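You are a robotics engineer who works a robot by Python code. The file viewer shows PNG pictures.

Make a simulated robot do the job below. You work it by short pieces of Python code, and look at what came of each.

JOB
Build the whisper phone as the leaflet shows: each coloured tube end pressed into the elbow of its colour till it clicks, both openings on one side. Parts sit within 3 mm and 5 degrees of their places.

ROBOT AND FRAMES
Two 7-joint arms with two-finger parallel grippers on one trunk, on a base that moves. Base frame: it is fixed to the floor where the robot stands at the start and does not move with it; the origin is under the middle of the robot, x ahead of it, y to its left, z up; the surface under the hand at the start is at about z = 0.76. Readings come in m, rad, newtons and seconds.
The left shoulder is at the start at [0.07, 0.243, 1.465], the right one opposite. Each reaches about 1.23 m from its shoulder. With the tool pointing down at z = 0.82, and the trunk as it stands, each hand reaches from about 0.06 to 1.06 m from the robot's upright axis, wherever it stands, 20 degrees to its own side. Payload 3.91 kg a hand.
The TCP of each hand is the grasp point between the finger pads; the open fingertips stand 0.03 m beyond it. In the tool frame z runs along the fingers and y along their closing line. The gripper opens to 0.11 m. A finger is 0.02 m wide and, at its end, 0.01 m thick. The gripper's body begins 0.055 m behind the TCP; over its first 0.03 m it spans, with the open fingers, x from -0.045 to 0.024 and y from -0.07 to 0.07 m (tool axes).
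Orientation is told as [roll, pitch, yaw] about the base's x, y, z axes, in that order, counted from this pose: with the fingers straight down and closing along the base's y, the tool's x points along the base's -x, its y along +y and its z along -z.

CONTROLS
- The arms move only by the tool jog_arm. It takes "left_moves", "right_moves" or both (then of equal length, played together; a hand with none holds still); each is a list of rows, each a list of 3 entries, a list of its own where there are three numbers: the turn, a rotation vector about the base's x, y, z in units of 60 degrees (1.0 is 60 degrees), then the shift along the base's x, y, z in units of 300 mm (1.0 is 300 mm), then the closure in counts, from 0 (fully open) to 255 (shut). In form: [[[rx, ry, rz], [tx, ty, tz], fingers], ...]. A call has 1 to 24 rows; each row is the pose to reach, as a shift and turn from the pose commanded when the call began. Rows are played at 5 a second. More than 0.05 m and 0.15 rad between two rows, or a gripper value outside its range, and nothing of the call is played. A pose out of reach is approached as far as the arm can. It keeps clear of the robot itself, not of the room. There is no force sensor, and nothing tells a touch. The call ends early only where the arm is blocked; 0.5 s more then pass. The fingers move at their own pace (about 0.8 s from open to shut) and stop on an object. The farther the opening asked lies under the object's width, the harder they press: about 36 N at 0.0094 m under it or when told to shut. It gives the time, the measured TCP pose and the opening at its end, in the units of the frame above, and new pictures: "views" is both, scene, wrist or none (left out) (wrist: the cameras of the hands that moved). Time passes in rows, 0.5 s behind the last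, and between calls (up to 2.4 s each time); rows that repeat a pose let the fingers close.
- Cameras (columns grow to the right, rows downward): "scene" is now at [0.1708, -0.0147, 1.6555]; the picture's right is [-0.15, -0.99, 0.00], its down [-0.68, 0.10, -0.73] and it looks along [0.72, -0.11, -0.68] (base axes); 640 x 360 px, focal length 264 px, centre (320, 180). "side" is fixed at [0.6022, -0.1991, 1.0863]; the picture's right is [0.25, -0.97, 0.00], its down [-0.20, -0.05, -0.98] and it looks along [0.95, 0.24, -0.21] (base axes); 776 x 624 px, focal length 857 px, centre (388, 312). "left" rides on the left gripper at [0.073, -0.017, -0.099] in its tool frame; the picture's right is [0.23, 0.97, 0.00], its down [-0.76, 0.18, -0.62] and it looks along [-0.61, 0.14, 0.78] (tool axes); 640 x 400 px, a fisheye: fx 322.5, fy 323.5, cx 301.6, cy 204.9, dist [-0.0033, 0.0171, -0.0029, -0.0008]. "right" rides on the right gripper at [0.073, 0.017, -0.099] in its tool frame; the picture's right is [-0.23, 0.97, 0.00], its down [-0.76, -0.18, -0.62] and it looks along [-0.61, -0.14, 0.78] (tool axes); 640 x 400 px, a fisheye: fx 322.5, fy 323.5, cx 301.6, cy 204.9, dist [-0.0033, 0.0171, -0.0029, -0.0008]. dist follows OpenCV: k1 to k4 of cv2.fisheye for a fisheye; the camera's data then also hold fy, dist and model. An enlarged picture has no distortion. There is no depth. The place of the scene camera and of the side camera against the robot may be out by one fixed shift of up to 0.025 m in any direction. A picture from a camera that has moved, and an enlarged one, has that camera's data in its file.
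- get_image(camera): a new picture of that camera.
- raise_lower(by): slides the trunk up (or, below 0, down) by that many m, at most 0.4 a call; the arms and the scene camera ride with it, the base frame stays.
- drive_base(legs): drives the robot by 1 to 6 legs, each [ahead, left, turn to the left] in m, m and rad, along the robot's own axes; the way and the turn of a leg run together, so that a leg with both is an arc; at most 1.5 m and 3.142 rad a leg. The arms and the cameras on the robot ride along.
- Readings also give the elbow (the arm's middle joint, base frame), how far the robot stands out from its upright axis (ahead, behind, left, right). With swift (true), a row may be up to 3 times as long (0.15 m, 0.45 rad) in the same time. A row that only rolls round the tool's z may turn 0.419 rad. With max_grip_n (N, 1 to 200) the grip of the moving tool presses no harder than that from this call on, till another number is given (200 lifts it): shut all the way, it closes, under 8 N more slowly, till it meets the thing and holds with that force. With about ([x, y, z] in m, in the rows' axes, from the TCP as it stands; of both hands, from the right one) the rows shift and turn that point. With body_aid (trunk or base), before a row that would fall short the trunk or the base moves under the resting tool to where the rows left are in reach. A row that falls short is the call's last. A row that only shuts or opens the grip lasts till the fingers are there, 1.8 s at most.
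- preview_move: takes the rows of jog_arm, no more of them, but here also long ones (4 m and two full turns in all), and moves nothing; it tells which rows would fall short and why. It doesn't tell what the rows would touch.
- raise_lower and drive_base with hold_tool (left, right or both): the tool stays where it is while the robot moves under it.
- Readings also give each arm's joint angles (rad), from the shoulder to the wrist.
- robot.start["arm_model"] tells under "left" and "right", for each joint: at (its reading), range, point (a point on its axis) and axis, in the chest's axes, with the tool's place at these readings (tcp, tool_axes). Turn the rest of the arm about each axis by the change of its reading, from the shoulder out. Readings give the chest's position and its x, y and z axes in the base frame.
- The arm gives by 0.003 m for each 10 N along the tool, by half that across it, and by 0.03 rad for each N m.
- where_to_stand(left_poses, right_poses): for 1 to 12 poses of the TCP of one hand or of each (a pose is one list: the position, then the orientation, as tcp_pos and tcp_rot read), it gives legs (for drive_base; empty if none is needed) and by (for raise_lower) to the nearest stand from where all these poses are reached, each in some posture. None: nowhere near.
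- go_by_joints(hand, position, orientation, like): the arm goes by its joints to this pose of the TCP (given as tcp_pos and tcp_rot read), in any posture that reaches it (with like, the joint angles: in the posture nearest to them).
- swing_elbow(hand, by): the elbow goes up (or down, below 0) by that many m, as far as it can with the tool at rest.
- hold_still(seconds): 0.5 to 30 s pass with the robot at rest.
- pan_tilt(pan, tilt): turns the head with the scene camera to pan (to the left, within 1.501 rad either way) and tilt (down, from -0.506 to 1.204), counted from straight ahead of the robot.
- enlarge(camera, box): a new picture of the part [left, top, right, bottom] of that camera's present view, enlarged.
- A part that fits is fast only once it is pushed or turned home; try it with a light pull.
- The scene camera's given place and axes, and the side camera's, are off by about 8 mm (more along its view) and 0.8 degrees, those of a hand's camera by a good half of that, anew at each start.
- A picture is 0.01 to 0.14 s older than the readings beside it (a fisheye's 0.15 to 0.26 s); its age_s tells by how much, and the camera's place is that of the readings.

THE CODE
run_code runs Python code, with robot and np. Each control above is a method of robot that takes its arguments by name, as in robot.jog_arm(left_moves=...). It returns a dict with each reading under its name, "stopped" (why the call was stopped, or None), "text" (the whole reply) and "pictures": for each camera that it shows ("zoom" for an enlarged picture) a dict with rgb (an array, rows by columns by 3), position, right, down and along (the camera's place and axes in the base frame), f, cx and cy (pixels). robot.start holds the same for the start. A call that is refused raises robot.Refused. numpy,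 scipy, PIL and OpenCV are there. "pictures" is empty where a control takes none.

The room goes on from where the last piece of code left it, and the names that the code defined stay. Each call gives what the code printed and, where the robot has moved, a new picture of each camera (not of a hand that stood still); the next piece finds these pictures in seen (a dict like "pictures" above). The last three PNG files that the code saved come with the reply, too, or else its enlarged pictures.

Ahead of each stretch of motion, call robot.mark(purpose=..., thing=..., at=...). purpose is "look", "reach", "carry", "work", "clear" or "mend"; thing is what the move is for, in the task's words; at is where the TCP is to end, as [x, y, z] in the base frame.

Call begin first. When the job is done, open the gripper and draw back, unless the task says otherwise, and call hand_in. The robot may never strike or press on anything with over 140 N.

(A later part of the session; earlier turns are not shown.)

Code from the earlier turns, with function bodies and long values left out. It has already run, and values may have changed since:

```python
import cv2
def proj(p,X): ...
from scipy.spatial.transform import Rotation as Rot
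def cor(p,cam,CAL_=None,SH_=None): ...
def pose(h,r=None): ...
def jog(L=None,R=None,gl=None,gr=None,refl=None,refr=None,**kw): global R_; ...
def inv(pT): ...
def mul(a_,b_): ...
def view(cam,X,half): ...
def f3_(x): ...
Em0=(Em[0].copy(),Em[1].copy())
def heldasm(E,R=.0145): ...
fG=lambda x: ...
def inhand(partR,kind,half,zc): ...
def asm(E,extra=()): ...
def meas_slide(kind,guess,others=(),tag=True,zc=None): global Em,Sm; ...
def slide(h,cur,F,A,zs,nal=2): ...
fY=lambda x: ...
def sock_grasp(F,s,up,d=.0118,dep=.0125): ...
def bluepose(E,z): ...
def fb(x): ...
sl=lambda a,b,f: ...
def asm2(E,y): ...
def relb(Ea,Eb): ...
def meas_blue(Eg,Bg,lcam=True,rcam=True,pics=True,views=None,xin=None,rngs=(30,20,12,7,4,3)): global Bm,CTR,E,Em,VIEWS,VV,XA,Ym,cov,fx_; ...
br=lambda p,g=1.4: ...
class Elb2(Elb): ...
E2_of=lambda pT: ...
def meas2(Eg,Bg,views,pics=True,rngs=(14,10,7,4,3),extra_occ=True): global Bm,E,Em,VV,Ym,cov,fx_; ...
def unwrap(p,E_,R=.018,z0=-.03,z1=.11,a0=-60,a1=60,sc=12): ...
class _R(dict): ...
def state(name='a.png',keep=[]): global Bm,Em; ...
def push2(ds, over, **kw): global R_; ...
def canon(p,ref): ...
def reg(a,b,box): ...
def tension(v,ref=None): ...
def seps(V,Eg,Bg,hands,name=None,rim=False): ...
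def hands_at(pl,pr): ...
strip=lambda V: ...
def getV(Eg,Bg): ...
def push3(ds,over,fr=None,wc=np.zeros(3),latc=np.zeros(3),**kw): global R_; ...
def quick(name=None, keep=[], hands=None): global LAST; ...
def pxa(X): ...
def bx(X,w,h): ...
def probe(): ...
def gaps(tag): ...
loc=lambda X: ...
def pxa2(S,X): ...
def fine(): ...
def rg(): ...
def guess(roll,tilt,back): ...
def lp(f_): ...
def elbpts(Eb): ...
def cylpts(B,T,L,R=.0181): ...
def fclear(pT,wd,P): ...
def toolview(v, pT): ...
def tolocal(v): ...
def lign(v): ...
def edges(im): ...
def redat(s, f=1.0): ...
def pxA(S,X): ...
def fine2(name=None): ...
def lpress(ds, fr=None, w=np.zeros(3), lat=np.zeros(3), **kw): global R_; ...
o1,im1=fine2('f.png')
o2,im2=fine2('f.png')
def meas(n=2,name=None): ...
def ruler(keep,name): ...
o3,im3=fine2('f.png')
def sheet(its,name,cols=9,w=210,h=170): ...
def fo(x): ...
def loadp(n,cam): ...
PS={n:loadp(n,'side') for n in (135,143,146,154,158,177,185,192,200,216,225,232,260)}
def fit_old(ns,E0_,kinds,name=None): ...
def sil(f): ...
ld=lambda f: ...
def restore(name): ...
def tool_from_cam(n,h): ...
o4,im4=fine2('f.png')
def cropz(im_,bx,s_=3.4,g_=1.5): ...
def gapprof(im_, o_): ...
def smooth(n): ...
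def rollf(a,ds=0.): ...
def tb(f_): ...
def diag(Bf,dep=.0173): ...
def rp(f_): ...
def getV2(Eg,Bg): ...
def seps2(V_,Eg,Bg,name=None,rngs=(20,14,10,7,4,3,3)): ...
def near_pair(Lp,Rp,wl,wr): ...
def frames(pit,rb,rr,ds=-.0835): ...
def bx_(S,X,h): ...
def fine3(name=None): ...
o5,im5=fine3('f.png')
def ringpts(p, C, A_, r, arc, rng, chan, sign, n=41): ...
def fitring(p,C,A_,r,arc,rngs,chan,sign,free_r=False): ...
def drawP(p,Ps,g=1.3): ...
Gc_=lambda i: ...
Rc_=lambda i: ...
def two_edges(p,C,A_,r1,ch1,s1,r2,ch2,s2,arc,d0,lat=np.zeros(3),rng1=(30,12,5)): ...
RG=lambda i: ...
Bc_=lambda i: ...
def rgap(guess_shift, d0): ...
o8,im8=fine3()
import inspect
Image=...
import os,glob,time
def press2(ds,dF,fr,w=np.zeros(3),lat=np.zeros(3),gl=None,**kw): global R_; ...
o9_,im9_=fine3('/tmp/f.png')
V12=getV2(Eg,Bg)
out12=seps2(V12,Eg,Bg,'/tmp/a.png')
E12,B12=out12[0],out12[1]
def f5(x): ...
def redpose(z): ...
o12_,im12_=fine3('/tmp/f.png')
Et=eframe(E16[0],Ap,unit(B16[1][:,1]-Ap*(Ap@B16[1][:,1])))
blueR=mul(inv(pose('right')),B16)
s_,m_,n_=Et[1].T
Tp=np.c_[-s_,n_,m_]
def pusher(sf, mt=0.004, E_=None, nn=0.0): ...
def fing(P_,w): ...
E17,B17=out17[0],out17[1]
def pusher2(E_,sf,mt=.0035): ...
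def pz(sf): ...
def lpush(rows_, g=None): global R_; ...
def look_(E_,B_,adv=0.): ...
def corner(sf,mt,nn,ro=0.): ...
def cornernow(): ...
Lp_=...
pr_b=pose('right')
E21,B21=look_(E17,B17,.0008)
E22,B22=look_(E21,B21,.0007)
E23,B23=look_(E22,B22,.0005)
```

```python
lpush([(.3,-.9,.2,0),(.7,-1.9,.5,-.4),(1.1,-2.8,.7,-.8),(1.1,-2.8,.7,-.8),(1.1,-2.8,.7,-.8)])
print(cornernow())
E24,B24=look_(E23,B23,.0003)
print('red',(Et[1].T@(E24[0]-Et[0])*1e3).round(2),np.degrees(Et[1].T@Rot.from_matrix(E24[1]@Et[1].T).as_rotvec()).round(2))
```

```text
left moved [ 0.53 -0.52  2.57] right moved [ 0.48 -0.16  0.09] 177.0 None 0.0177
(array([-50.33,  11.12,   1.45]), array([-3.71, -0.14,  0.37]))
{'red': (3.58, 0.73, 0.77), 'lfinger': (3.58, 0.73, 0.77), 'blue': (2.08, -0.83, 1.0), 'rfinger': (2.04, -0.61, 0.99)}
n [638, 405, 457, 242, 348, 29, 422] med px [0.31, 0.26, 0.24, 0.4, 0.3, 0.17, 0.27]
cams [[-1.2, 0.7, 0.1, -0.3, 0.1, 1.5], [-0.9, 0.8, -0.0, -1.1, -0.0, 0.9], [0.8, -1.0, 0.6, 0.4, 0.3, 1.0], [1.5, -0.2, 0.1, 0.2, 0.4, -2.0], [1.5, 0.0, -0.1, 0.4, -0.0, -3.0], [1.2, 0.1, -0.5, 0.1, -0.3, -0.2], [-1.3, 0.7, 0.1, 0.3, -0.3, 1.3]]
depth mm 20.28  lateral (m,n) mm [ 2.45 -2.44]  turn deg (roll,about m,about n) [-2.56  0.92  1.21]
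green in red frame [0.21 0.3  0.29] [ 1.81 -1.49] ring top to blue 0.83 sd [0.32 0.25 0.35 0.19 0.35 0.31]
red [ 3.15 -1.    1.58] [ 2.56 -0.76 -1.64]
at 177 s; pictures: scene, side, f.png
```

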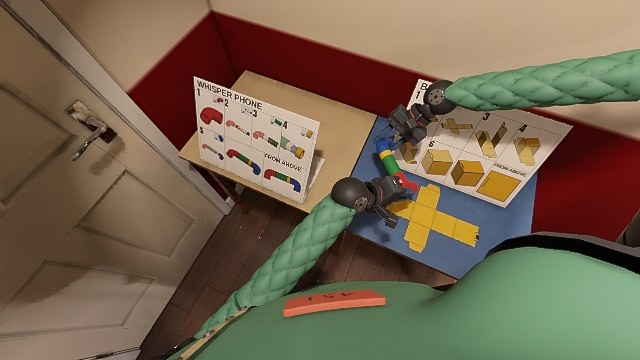

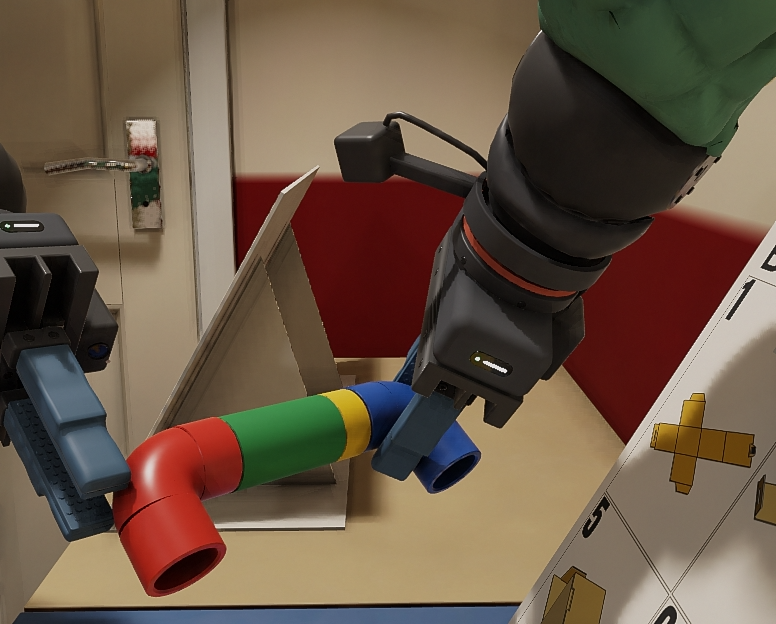

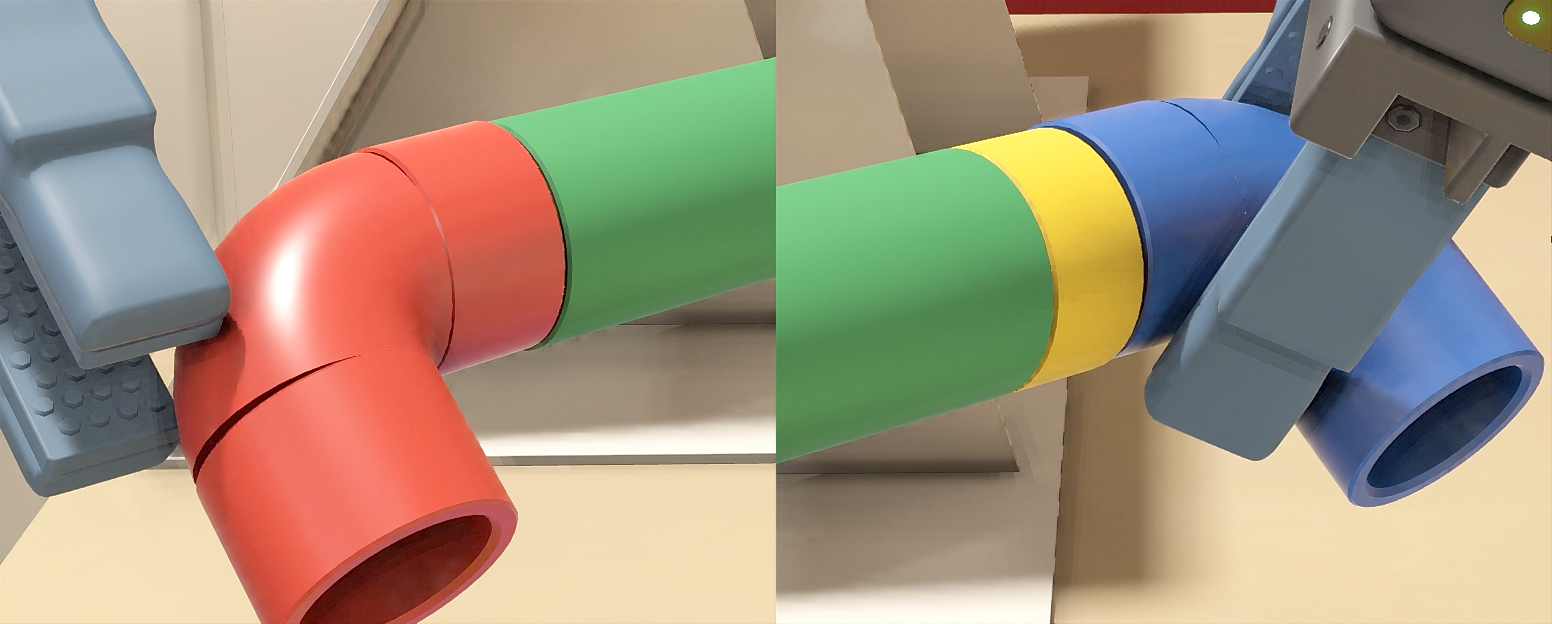

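```python
lpush([(.3,-.5,.5,-.2),(.7,-1.1,1.0,-.6),(1.0,-1.5,1.4,-1),(1.0,-1.5,1.4,-1),(1.0,-1.5,1.4,-1)])
print(cornernow())
E25,B25=look_(E24,B24,.0003)
print('red',(Et[1].T@(E25[0]-Et[0])*1e3).round(2),np.degrees(Et[1].T@Rot.from_matrix(E25[1]@Et[1].T).as_rotvec()).round(2))
```

```text
left moved [ 1.78 -1.36  0.63] right moved [0.96 0.67 0.69] 178.1 None 0.0177
(array([-48.57,   9.72,   1.46]), array([-4.98, -0.32,  0.41]))
{'red': (3.83, 0.42, 0.8), 'lfinger': (3.83, 0.42, 0.8), 'blue': (3.08, -1.14, 1.0), 'rfinger': (2.74, -0.94, 0.99)}
n [608, 401, 448, 249, 351, 29, 416] med px [0.3, 0.27, 0.21, 0.36, 0.3, 0.32, 0.32]
cams [[-1.0, 0.5, -0.5, -0.3, -0.2, 1.6], [-0.6, 0.6, -0.6, -1.0, 0.1, 1.0], [0.9, -1.2, 0.0, 0.3, 0.2, 0.0], [1.3, -0.2, 0.6, 0.4, 0.5, -1.5], [1.4, -0.1, 0.4, 0.3, 0.2, -2.1], [0.7, 0.5, -1.4, 0.1, -0.5, -0.2], [-1.0, 0.4, -0.5, 0.2, -0.3, 1.0]]
depth mm 20.63  lateral (m,n) mm [ 2.04 -3.13]  turn deg (roll,about m,about n) [-2.07  1.4   0.89]
green in red frame [ 0.07  0.33 -0.02] [ 1.49 -1.73] ring top to blue 0.7 sd [0.33 0.25 0.37 0.19 0.35 0.31]
red [ 4.33 -1.1   2.51] [ 2.16 -0.78 -1.12]
at 178 s; pictures: scene, side, f.png
```

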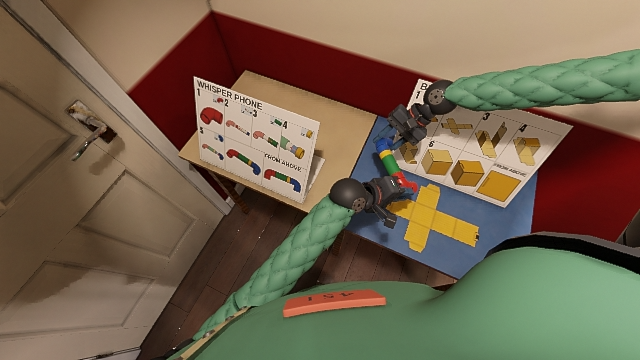

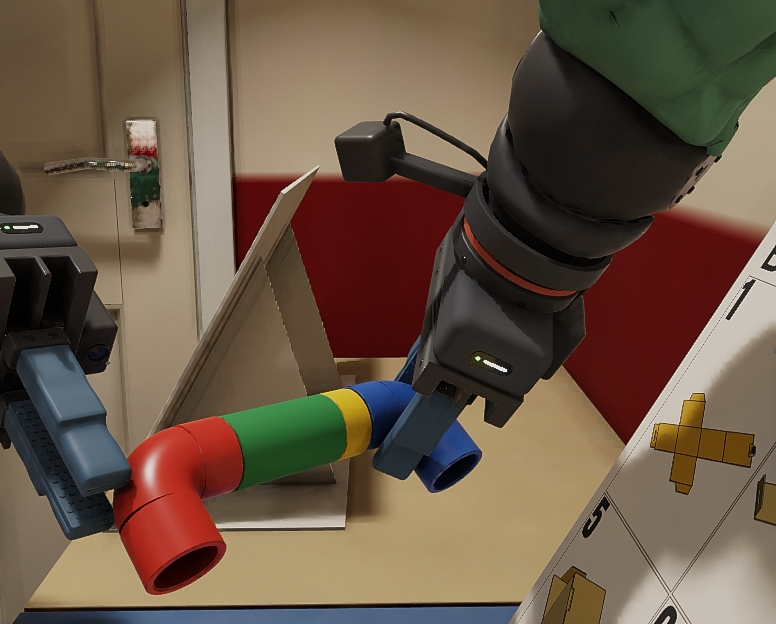

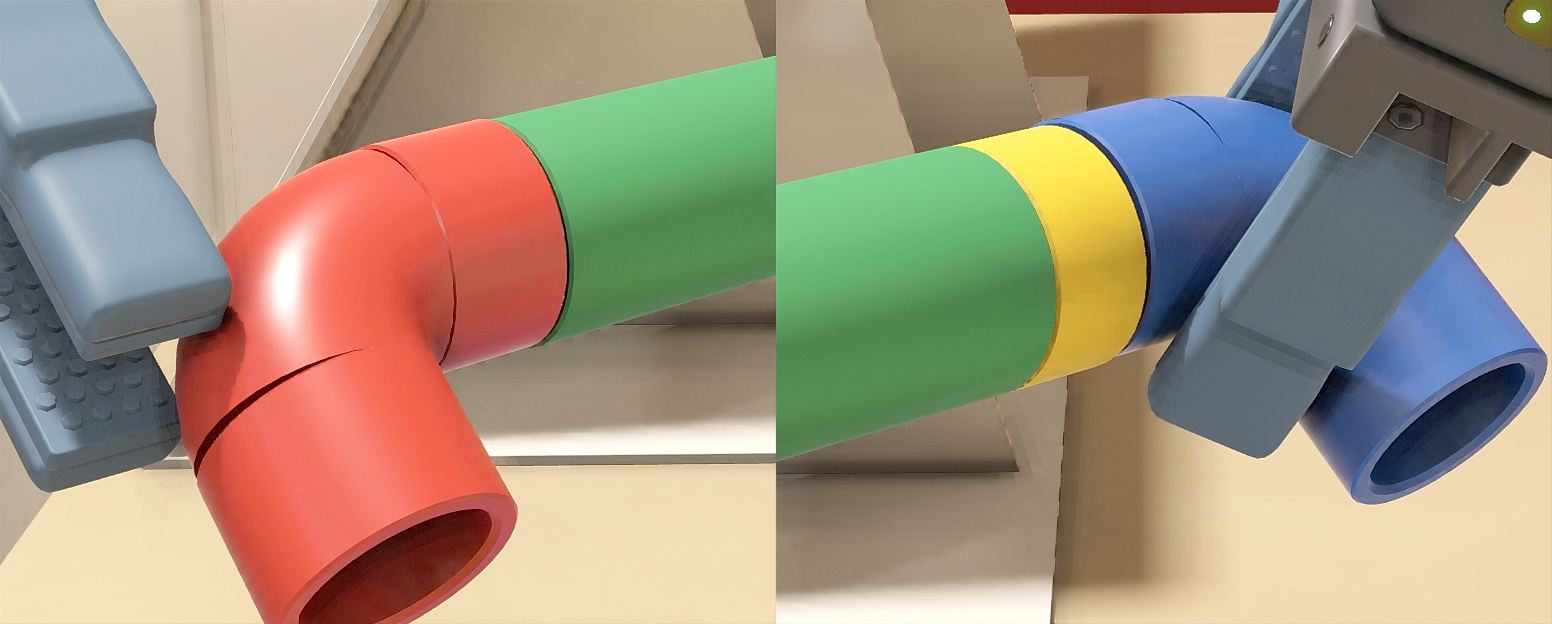

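```python
def inhandcam(Vo,pr_old):
    # the old close-up of the right hand's camera, carried along with the hand to where it is now
    D_=mul(pose('right'),inv(pr_old)); q_=dict(Vo)
    q_['position']=D_[0]+D_[1]@Vo['position']
    for k_ in('right','down','along'): q_[k_]=D_[1]@Vo[k_]
    return q_
vnow=view('right',E25[0]+s_*.03,.06)
# turn both into the same virtual camera by the green sleeve's frame
o12=out12[2][4]; n25=getV2(E25,B25)
row=[]
for Vo,Eo_,Bo_ in((V12,E12,B12),(n25,E25,B25)):
    row.append(np.hstack([cv2.resize(br(Vo[4],1.2),(800,500)),cv2.resize(br(Vo[6],1.2),(622,500))]))
Image.fromarray(np.vstack(row)).save('/tmp/a.png')
Eg,Bg=E25,B25
for it in range(2):
    o_=seps2(n25,Eg,Bg,'/tmp/b.png',(8,5,4,3,3)); Eg,Bg=o_[0],o_[1]
```

```text
n [629, 380, 465, 246, 353, 27, 439] med px [0.32, 0.24, 0.22, 0.35, 0.33, 0.4, 0.27]
cams [[-1.1, 0.5, -0.2, -0.1, -0.2, 1.5], [-0.6, 0.7, -0.3, -1.3, 0.1, 0.7], [0.8, -1.4, -0.0, 0.4, -0.0, -0.5], [1.1, -0.2, 0.9, 0.3, 0.2, -1.1], [1.1, -0.1, 0.7, 0.5, 0.6, -1.6], [0.6, 0.3, -1.1, 0.1, -0.4, -0.2], [-1.1, 0.5, -0.2, 0.1, -0.3, 1.0]]
depth mm 20.94  lateral (m,n) mm [ 1.67 -2.46]  turn deg (roll,about m,about n) [-2.18  1.2   0.72]
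green in red frame [-0.19  0.28  0.09] [ 1.27 -1.36] ring top to blue 0.57 sd [0.32 0.24 0.34 0.19 0.35 0.29]
n [632, 384, 465, 245, 341, 25, 443] med px [0.32, 0.27, 0.22, 0.36, 0.26, 0.41, 0.28]
cams [[-1.2, 0.5, -0.1, 0.0, -0.2, 1.5], [-0.7, 0.7, -0.2, -1.3, 0.1, 0.9], [0.7, -1.4, 0.0, 0.3, -0.1, -0.4], [1.1, -0.2, 1.0, 0.2, 0.1, -1.1], [1.1, -0.1, 0.9, 0.5, 0.8, -1.8], [0.5, 0.3, -1.0, 0.1, -0.4, -0.2], [-1.2, 0.4, -0.1, 0.2, -0.2, 1.0]]
depth mm 20.95  lateral (m,n) mm [ 1.66 -2.42]  turn deg (roll,about m,about n) [-2.2   1.14  0.69]
green in red frame [-0.2   0.28  0.08] [ 1.27 -1.31] ring top to blue 0.62 sd [0.32 0.24 0.34 0.19 0.35 0.3 ]
at 178 s; pictures: a.png, b.png
```

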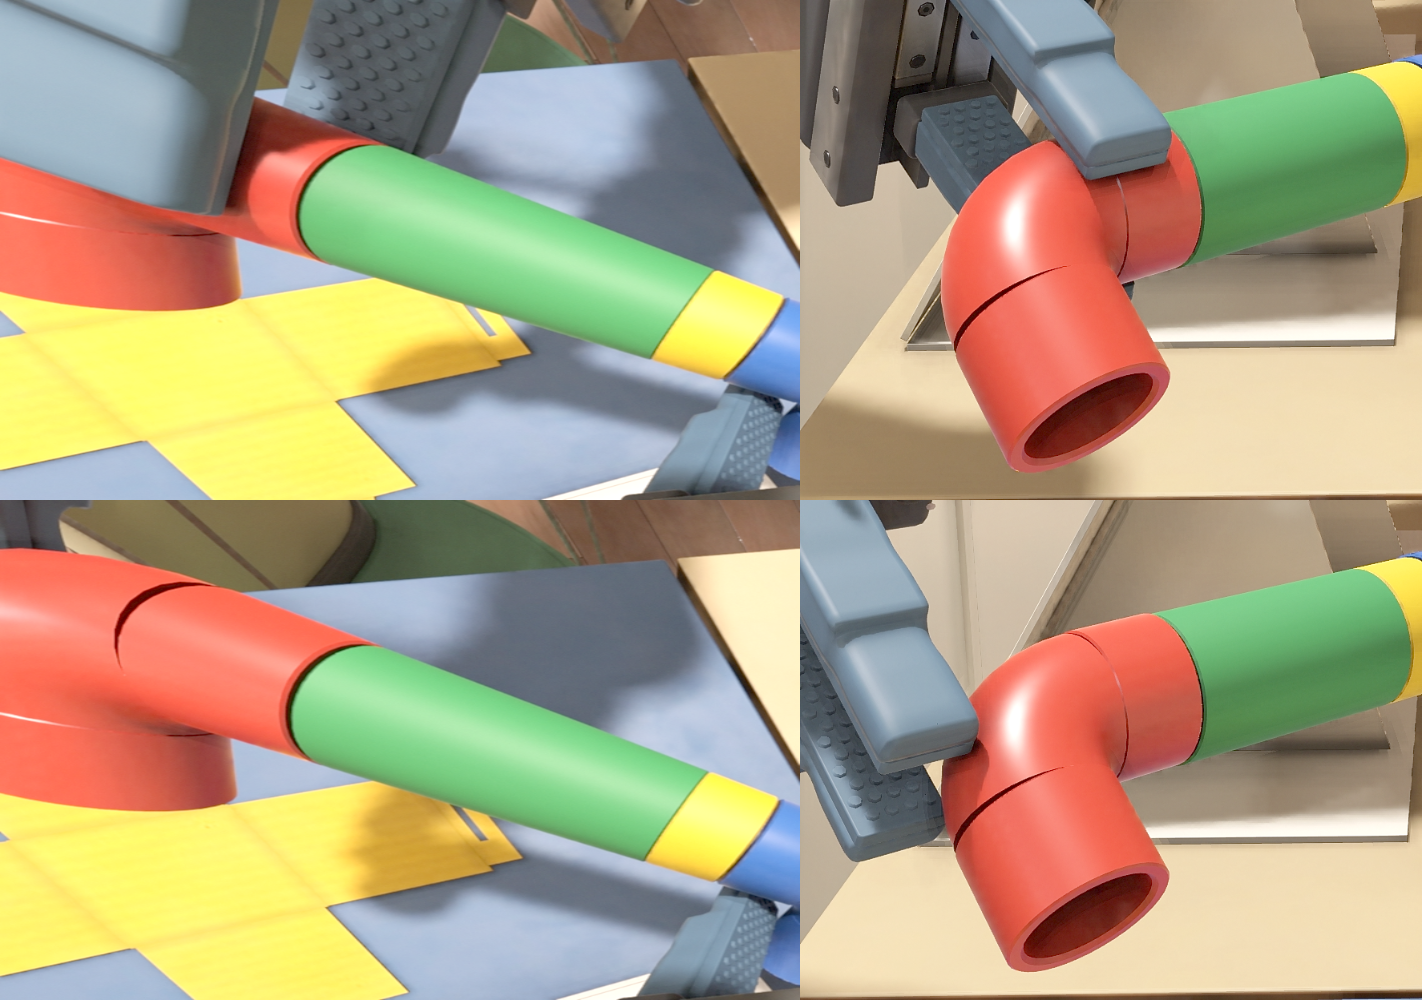

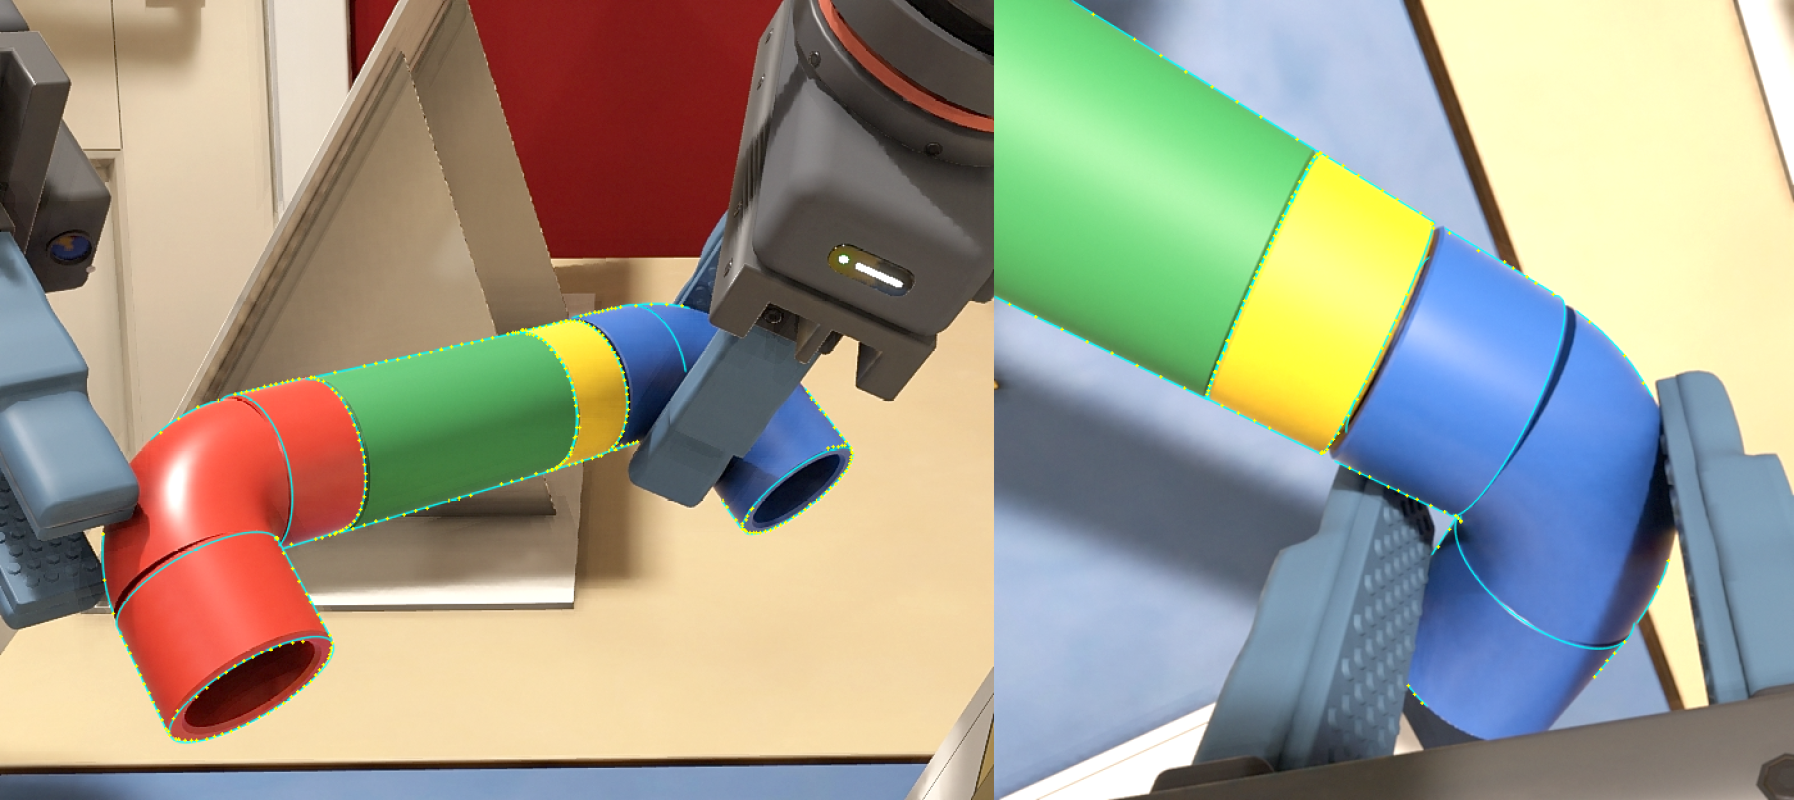

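```python
robot.mark(purpose='clear',thing='red elbow',at=(pose('left')[0]-s_*.011).tolist())
lpush([(-2.5,1.2,-.3,0),(-5.5,2.6,-.6,0),(-9,3,-.6,0),(-13,2.5,-.6,0),(-14,2.5,-.6,0),(-14,2.5,-.6,0)])
print(cornernow())
o_,im_=fine3('/tmp/f.png')
Bg=mul(pose('right'),blueR); Eg=mul(Bg,mul(inv(B12),E12))
V26=getV2(Eg,Bg); out26=seps2(V26,Eg,Bg,'/tmp/a.png'); E26,B26=out26[0],out26[1]
```

```text
left moved [-11.49   0.07  -0.86] right moved [-3.   -0.06 -1.02] 179.4 None 0.0176
(array([-59.75,   9.68,   0.67]), array([-4.83, -0.24, -0.19]))
{'red': (-0.42, -1.61, 0.75), 'lfinger': (-0.42, -1.61, 0.75), 'blue': (-0.25, -0.13, 1.0), 'rfinger': (-0.41, 0.08, 1.0)}
n [607, 382, 452, 260, 352, 24, 407] med px [0.3, 0.28, 0.27, 0.3, 0.27, 0.32, 0.23]
cams [[-1.3, 0.2, 0.2, -0.2, 0.2, 1.0], [-1.0, 0.4, 0.1, -1.0, -0.1, 0.7], [0.6, -1.7, 0.6, 0.8, 0.1, 0.9], [1.4, -0.1, -0.1, 0.1, 0.2, -1.5], [1.4, 0.1, -0.4, -0.1, 0.4, -1.4], [1.1, -0.0, -0.4, 0.1, -0.2, -0.1], [-1.3, 0.2, 0.2, 0.1, -0.0, 0.4]]
depth mm 20.07  lateral (m,n) mm [2.9  1.21]  turn deg (roll,about m,about n) [-3.36 -1.27  1.39]
green in red frame [0.36 0.56 0.61] [1.86 0.9 ] ring top to blue 0.86 sd [0.31 0.23 0.29 0.2  0.37 0.32]
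at 179 s; pictures: scene, left, side, f.png, a.png
```

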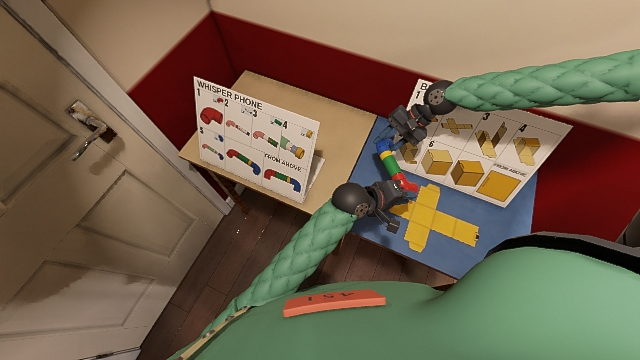

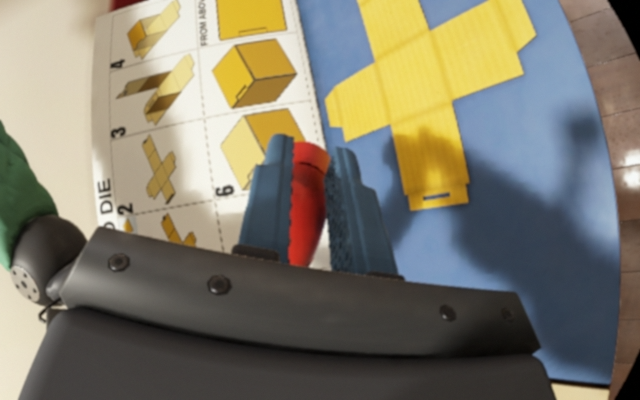

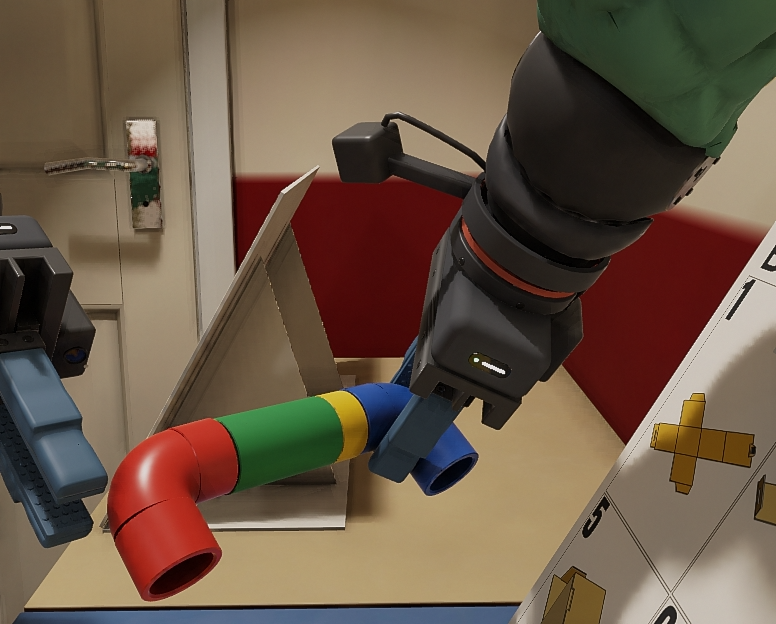

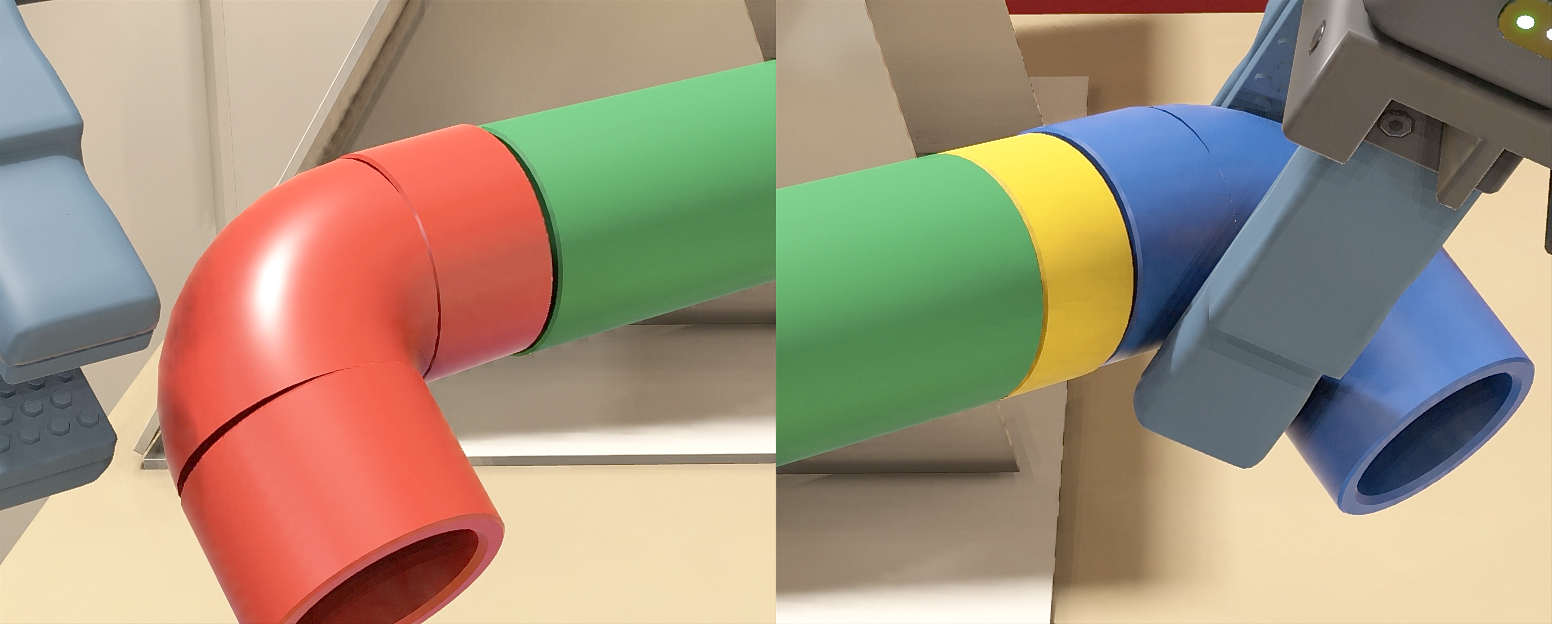

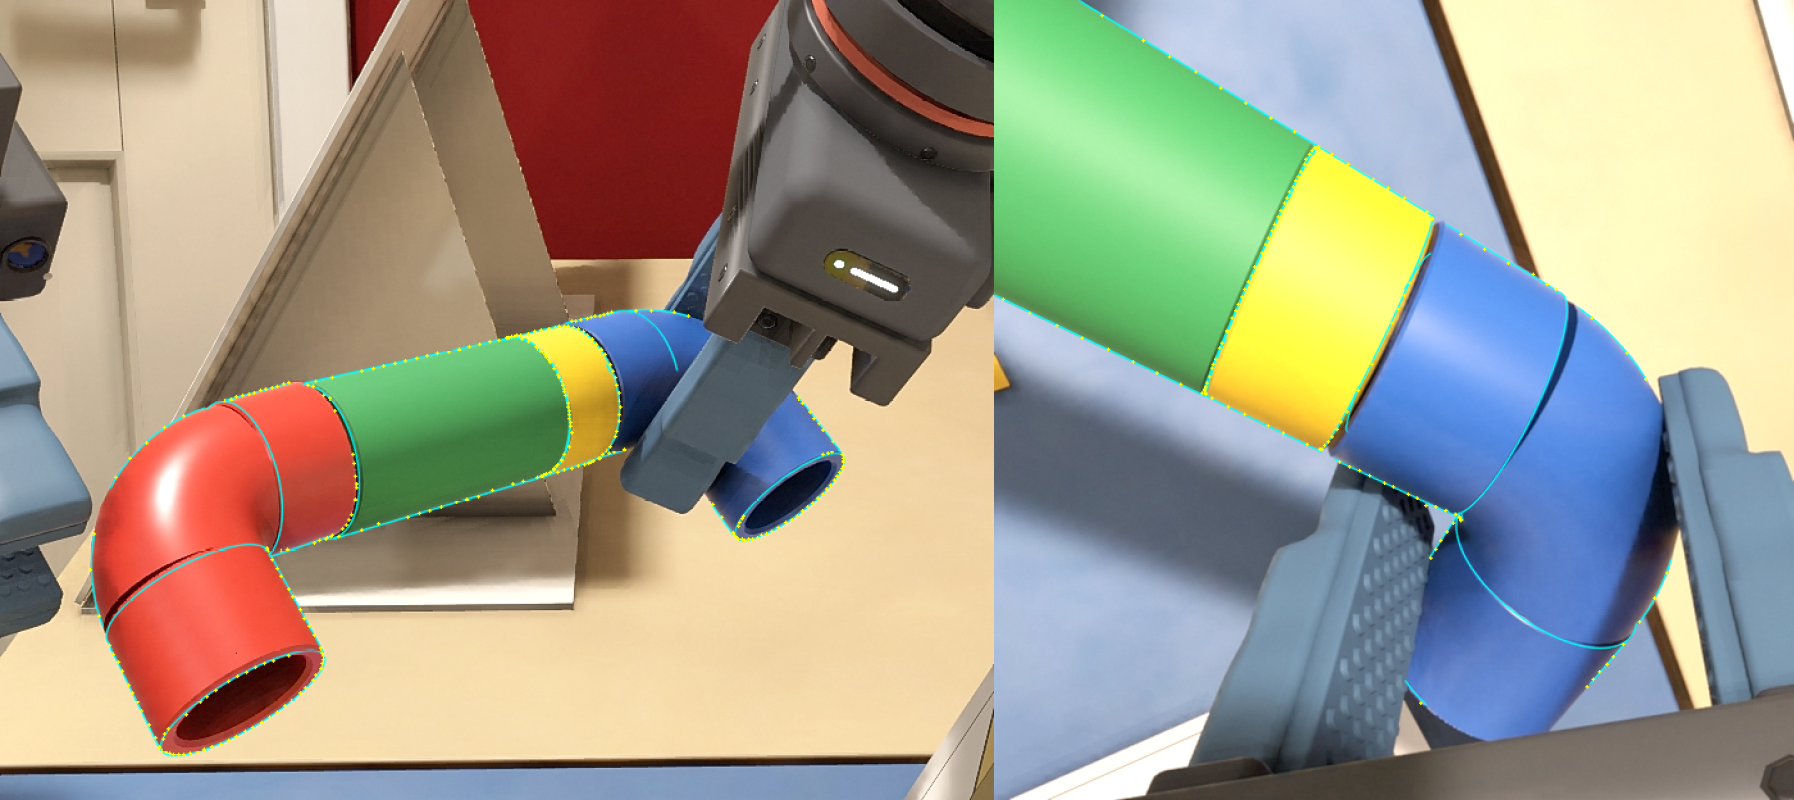

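```python
fs2=sorted(os.listdir('pics'))
sides=[f for f in fs2 if f.endswith('_side.png') and f[3]=='_' and 105<=int(f[:3])<=178]
ldp=lambda f:np.array(Image.open('pics/'+f).convert('RGB'))
ref_=ldp(sides[0]); 
Sraw=cor(robot.get_image(camera='side')['pictures']['side'],'side')
u_=np.diff(proj(Sraw,np.array([Em0[0],Em0[0]+Em0[1][:,0]*.001])),axis=0)[0]; print(u_)
ref_=ldp('133_side.png')
for f in sides:
    im_=ldp(f); out_=[]
    for bx2 in((230,500,325,570),(330,560,400,618)):
        d_=np.array(reg(ref_,im_,bx2)); out_.append((round(float(d_[:2]@u_/(u_@u_)),2),float(d_[2])))
    print(f,out_)
```

```text
[ 0.6263 -1.6285]
105_side.png [(163.94, 0.61), (210.85, 0.74)]
108_side.png [(163.94, 0.61), (211.17, 0.74)]
113_side.png [(1.38, 0.84), (0.65, 0.97)]
114_side.png [(1.38, 0.84), (0.65, 0.97)]
123_side.png [(1.27, 0.87), (0.74, 0.96)]
124_side.png [(1.27, 0.87), (0.74, 0.96)]
133_side.png [(-0.01, 1.0), (0.0, 1.0)]
134_side.png [(-0.01, 1.0), (0.0, 1.0)]
142_side.png [(-0.01, 1.0), (0.0, 1.0)]
145_side.png [(-1.65, 0.98), (-0.7, 0.94)]
153_side.png [(-1.65, 0.98), (-0.7, 0.94)]
155_side.png [(-1.65, 0.98), (-0.69, 0.94)]
157_side.png [(2.85, 0.97), (0.61, 0.89)]
165_side.png [(2.84, 0.97), (0.61, 0.89)]
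167_side.png [(0.93, 0.98), (1.0, 0.95)]
170_side.png [(0.93, 0.98), (1.0, 0.95)]
175_side.png [(0.88, 0.98), (0.99, 0.96)]
176_side.png [(0.92, 0.98), (0.99, 0.95)]
at 179 s; pictures: none, as the robot has not moved
```

```python
row=[]
for nm_,im_ in (('o1',im1),('o2',im2),('o3',im3),('o4',im4)):
    c_=cv2.resize(im_[170:520,776+120:776+440],None,fx=1.5,fy=1.5,interpolation=cv2.INTER_CUBIC); cv2.putText(c_,nm_,(5,30),0,1,(0,0,0),2); row.append(c_)
row2=[]
for nm_,im_ in (('o5',im5),('o8',im8),('29N',im9_),('off',im12_)):
    c_=cv2.resize(im_[90:440,776+160:776+480],None,fx=1.5,fy=1.5,interpolation=cv2.INTER_CUBIC); cv2.putText(c_,nm_,(5,30),0,1,(0,0,0),2); row2.append(c_)
Image.fromarray(np.vstack([np.hstack(row),np.hstack(row2)])).save('/tmp/a.png')
z1_=view('side',B26[0]-s_*.004,.02); z2_=view('right',B26[0]-s_*.006,.02)
Image.fromarray(np.hstack([cv2.resize(br(z1_,1.5),(995,800),interpolation=cv2.INTER_CUBIC),cv2.resize(br(z2_,1.2),(1280,800),interpolation=cv2.INTER_CUBIC)[:,150:1130]])).save('/tmp/b.png')
```

```text
at 179 s; pictures: a.png, b.png
```

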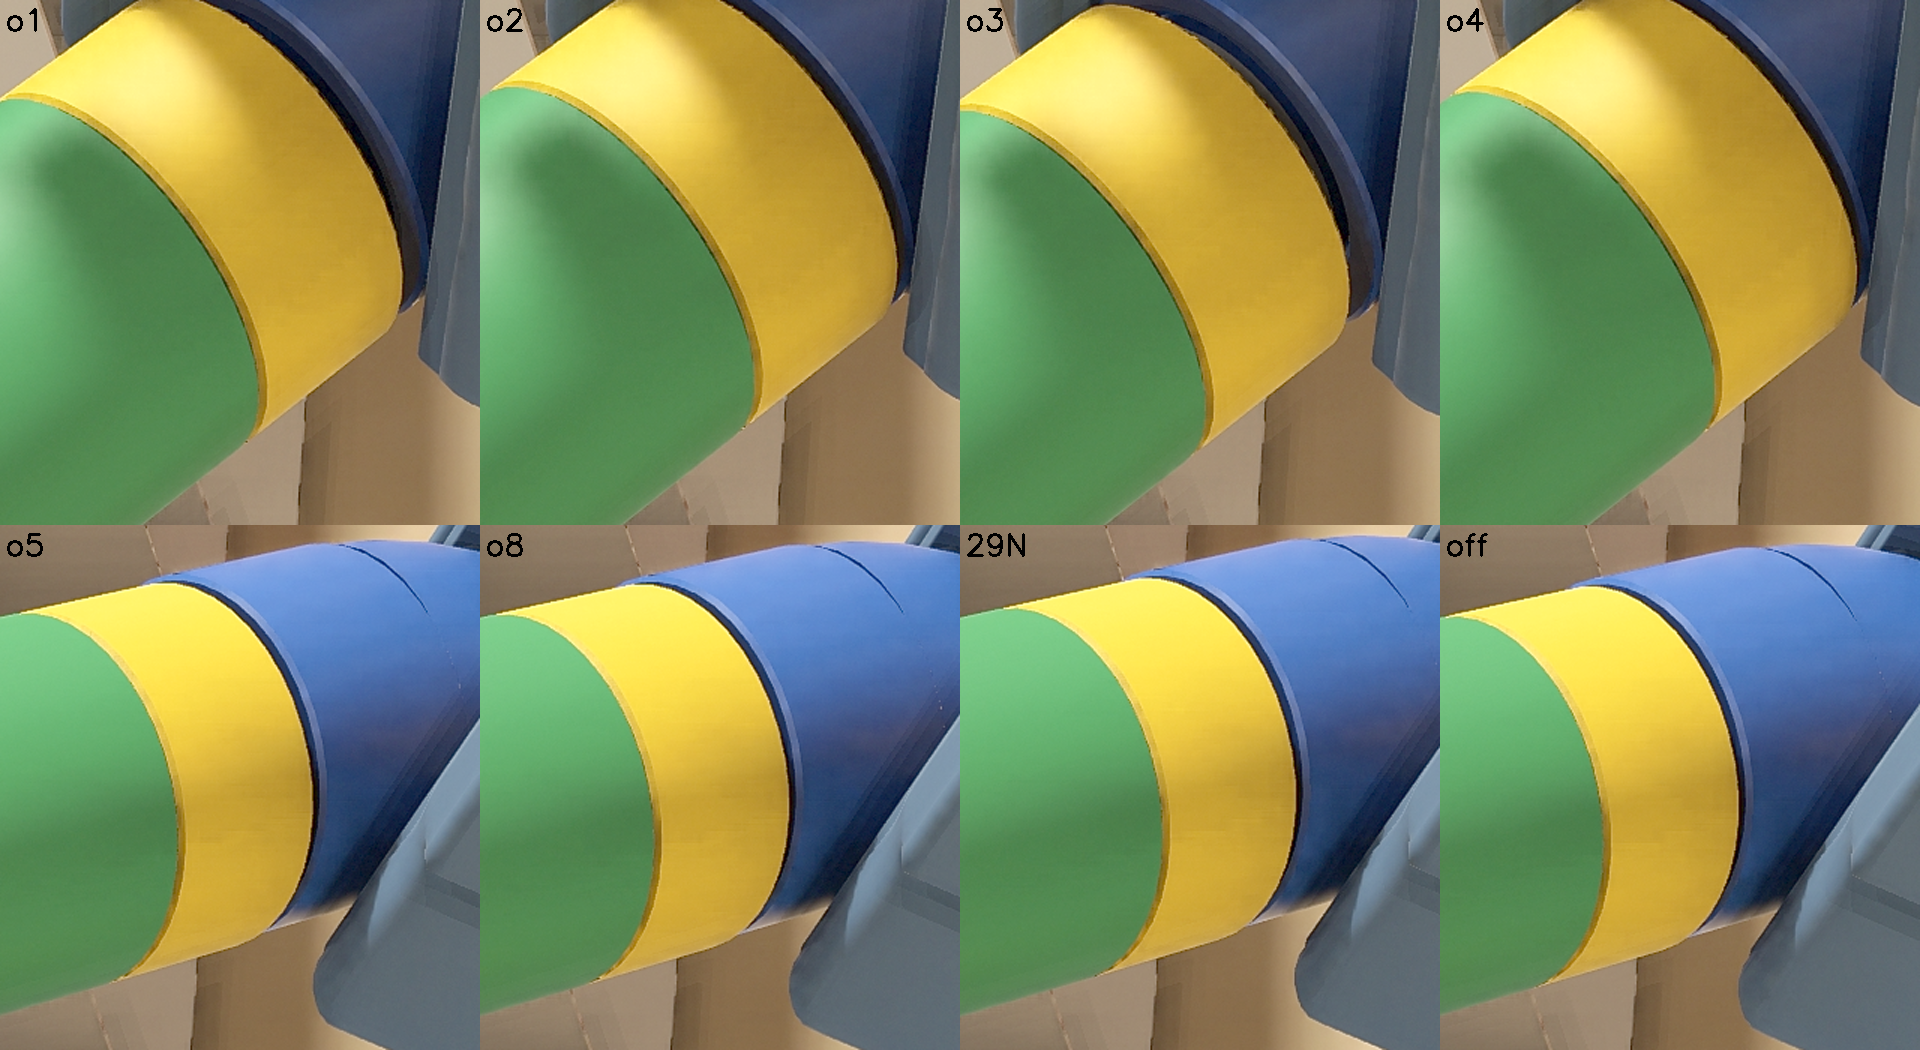

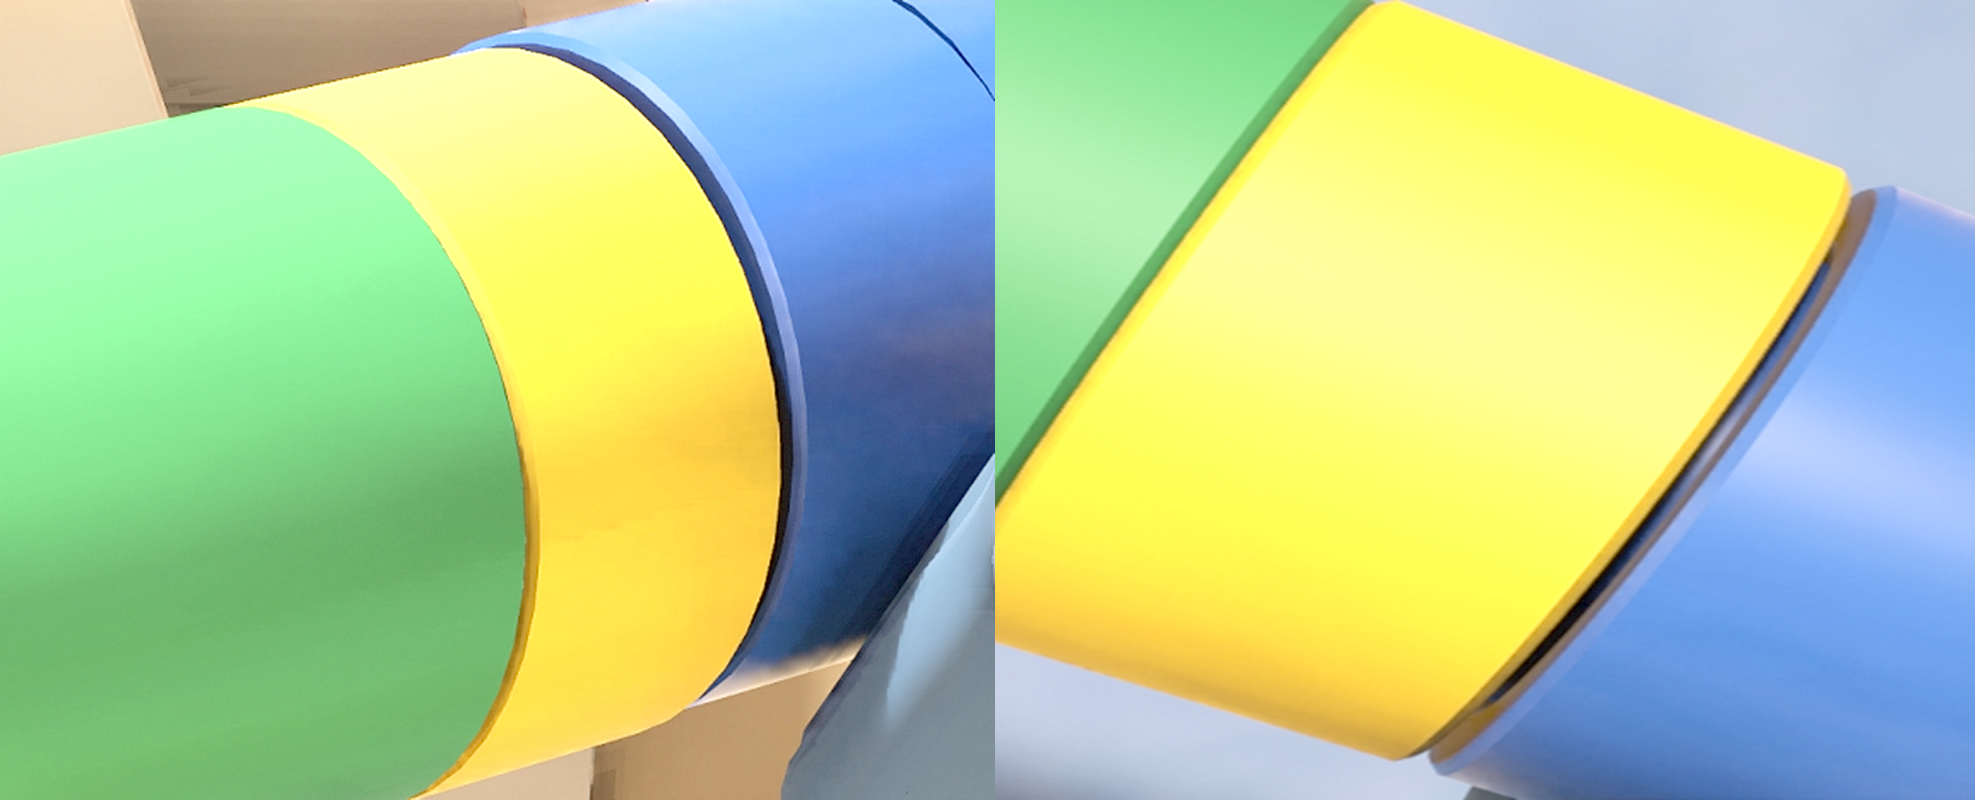

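```python
def rings(p,C,Ax,R,arc,sgn,chan,rngs=(30,14,6,3)):
    return fitring(p,C,Ax,R,arc,rngs,chan,sgn)
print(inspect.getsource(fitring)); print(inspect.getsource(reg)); print(RG,Gc_,Rc_,Bc_)
z2_=view('right',B26[0]-s_*.0005-n_*.014,.007); z4_=view('scene',B26[0]-s_*.0005,.025)
Image.fromarray(np.hstack([cv2.resize(br(z2_,1.0),(1280,800),interpolation=cv2.INTER_CUBIC),cv2.resize(br(z4_,1.1),(1422,800),interpolation=cv2.INTER_CUBIC)[:,350:1050]])).save('/tmp/b.png')
a_=canon(PS[135],PS[146]); b_=PS[146]['rgb']
Image.fromarray(np.hstack([a_,b_])).save('/tmp/a.png')
```

```text
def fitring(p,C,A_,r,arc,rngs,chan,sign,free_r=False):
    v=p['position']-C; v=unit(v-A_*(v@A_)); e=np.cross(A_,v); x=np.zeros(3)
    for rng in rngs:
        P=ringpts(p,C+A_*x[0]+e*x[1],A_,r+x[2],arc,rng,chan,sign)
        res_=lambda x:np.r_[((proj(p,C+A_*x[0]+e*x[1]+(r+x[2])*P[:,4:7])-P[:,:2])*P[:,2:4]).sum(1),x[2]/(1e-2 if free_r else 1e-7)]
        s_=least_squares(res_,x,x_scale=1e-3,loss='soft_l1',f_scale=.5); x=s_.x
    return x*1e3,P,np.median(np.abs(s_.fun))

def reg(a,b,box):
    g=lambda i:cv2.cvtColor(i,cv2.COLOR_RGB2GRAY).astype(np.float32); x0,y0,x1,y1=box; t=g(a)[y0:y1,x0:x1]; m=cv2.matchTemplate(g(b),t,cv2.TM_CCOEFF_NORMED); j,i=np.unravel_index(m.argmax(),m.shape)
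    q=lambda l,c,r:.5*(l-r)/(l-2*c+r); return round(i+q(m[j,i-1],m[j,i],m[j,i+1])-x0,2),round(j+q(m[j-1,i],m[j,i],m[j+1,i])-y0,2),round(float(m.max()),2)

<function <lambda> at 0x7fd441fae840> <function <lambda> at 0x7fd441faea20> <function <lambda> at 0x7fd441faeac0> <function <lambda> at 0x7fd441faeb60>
at 179 s; pictures: b.png, a.png
```

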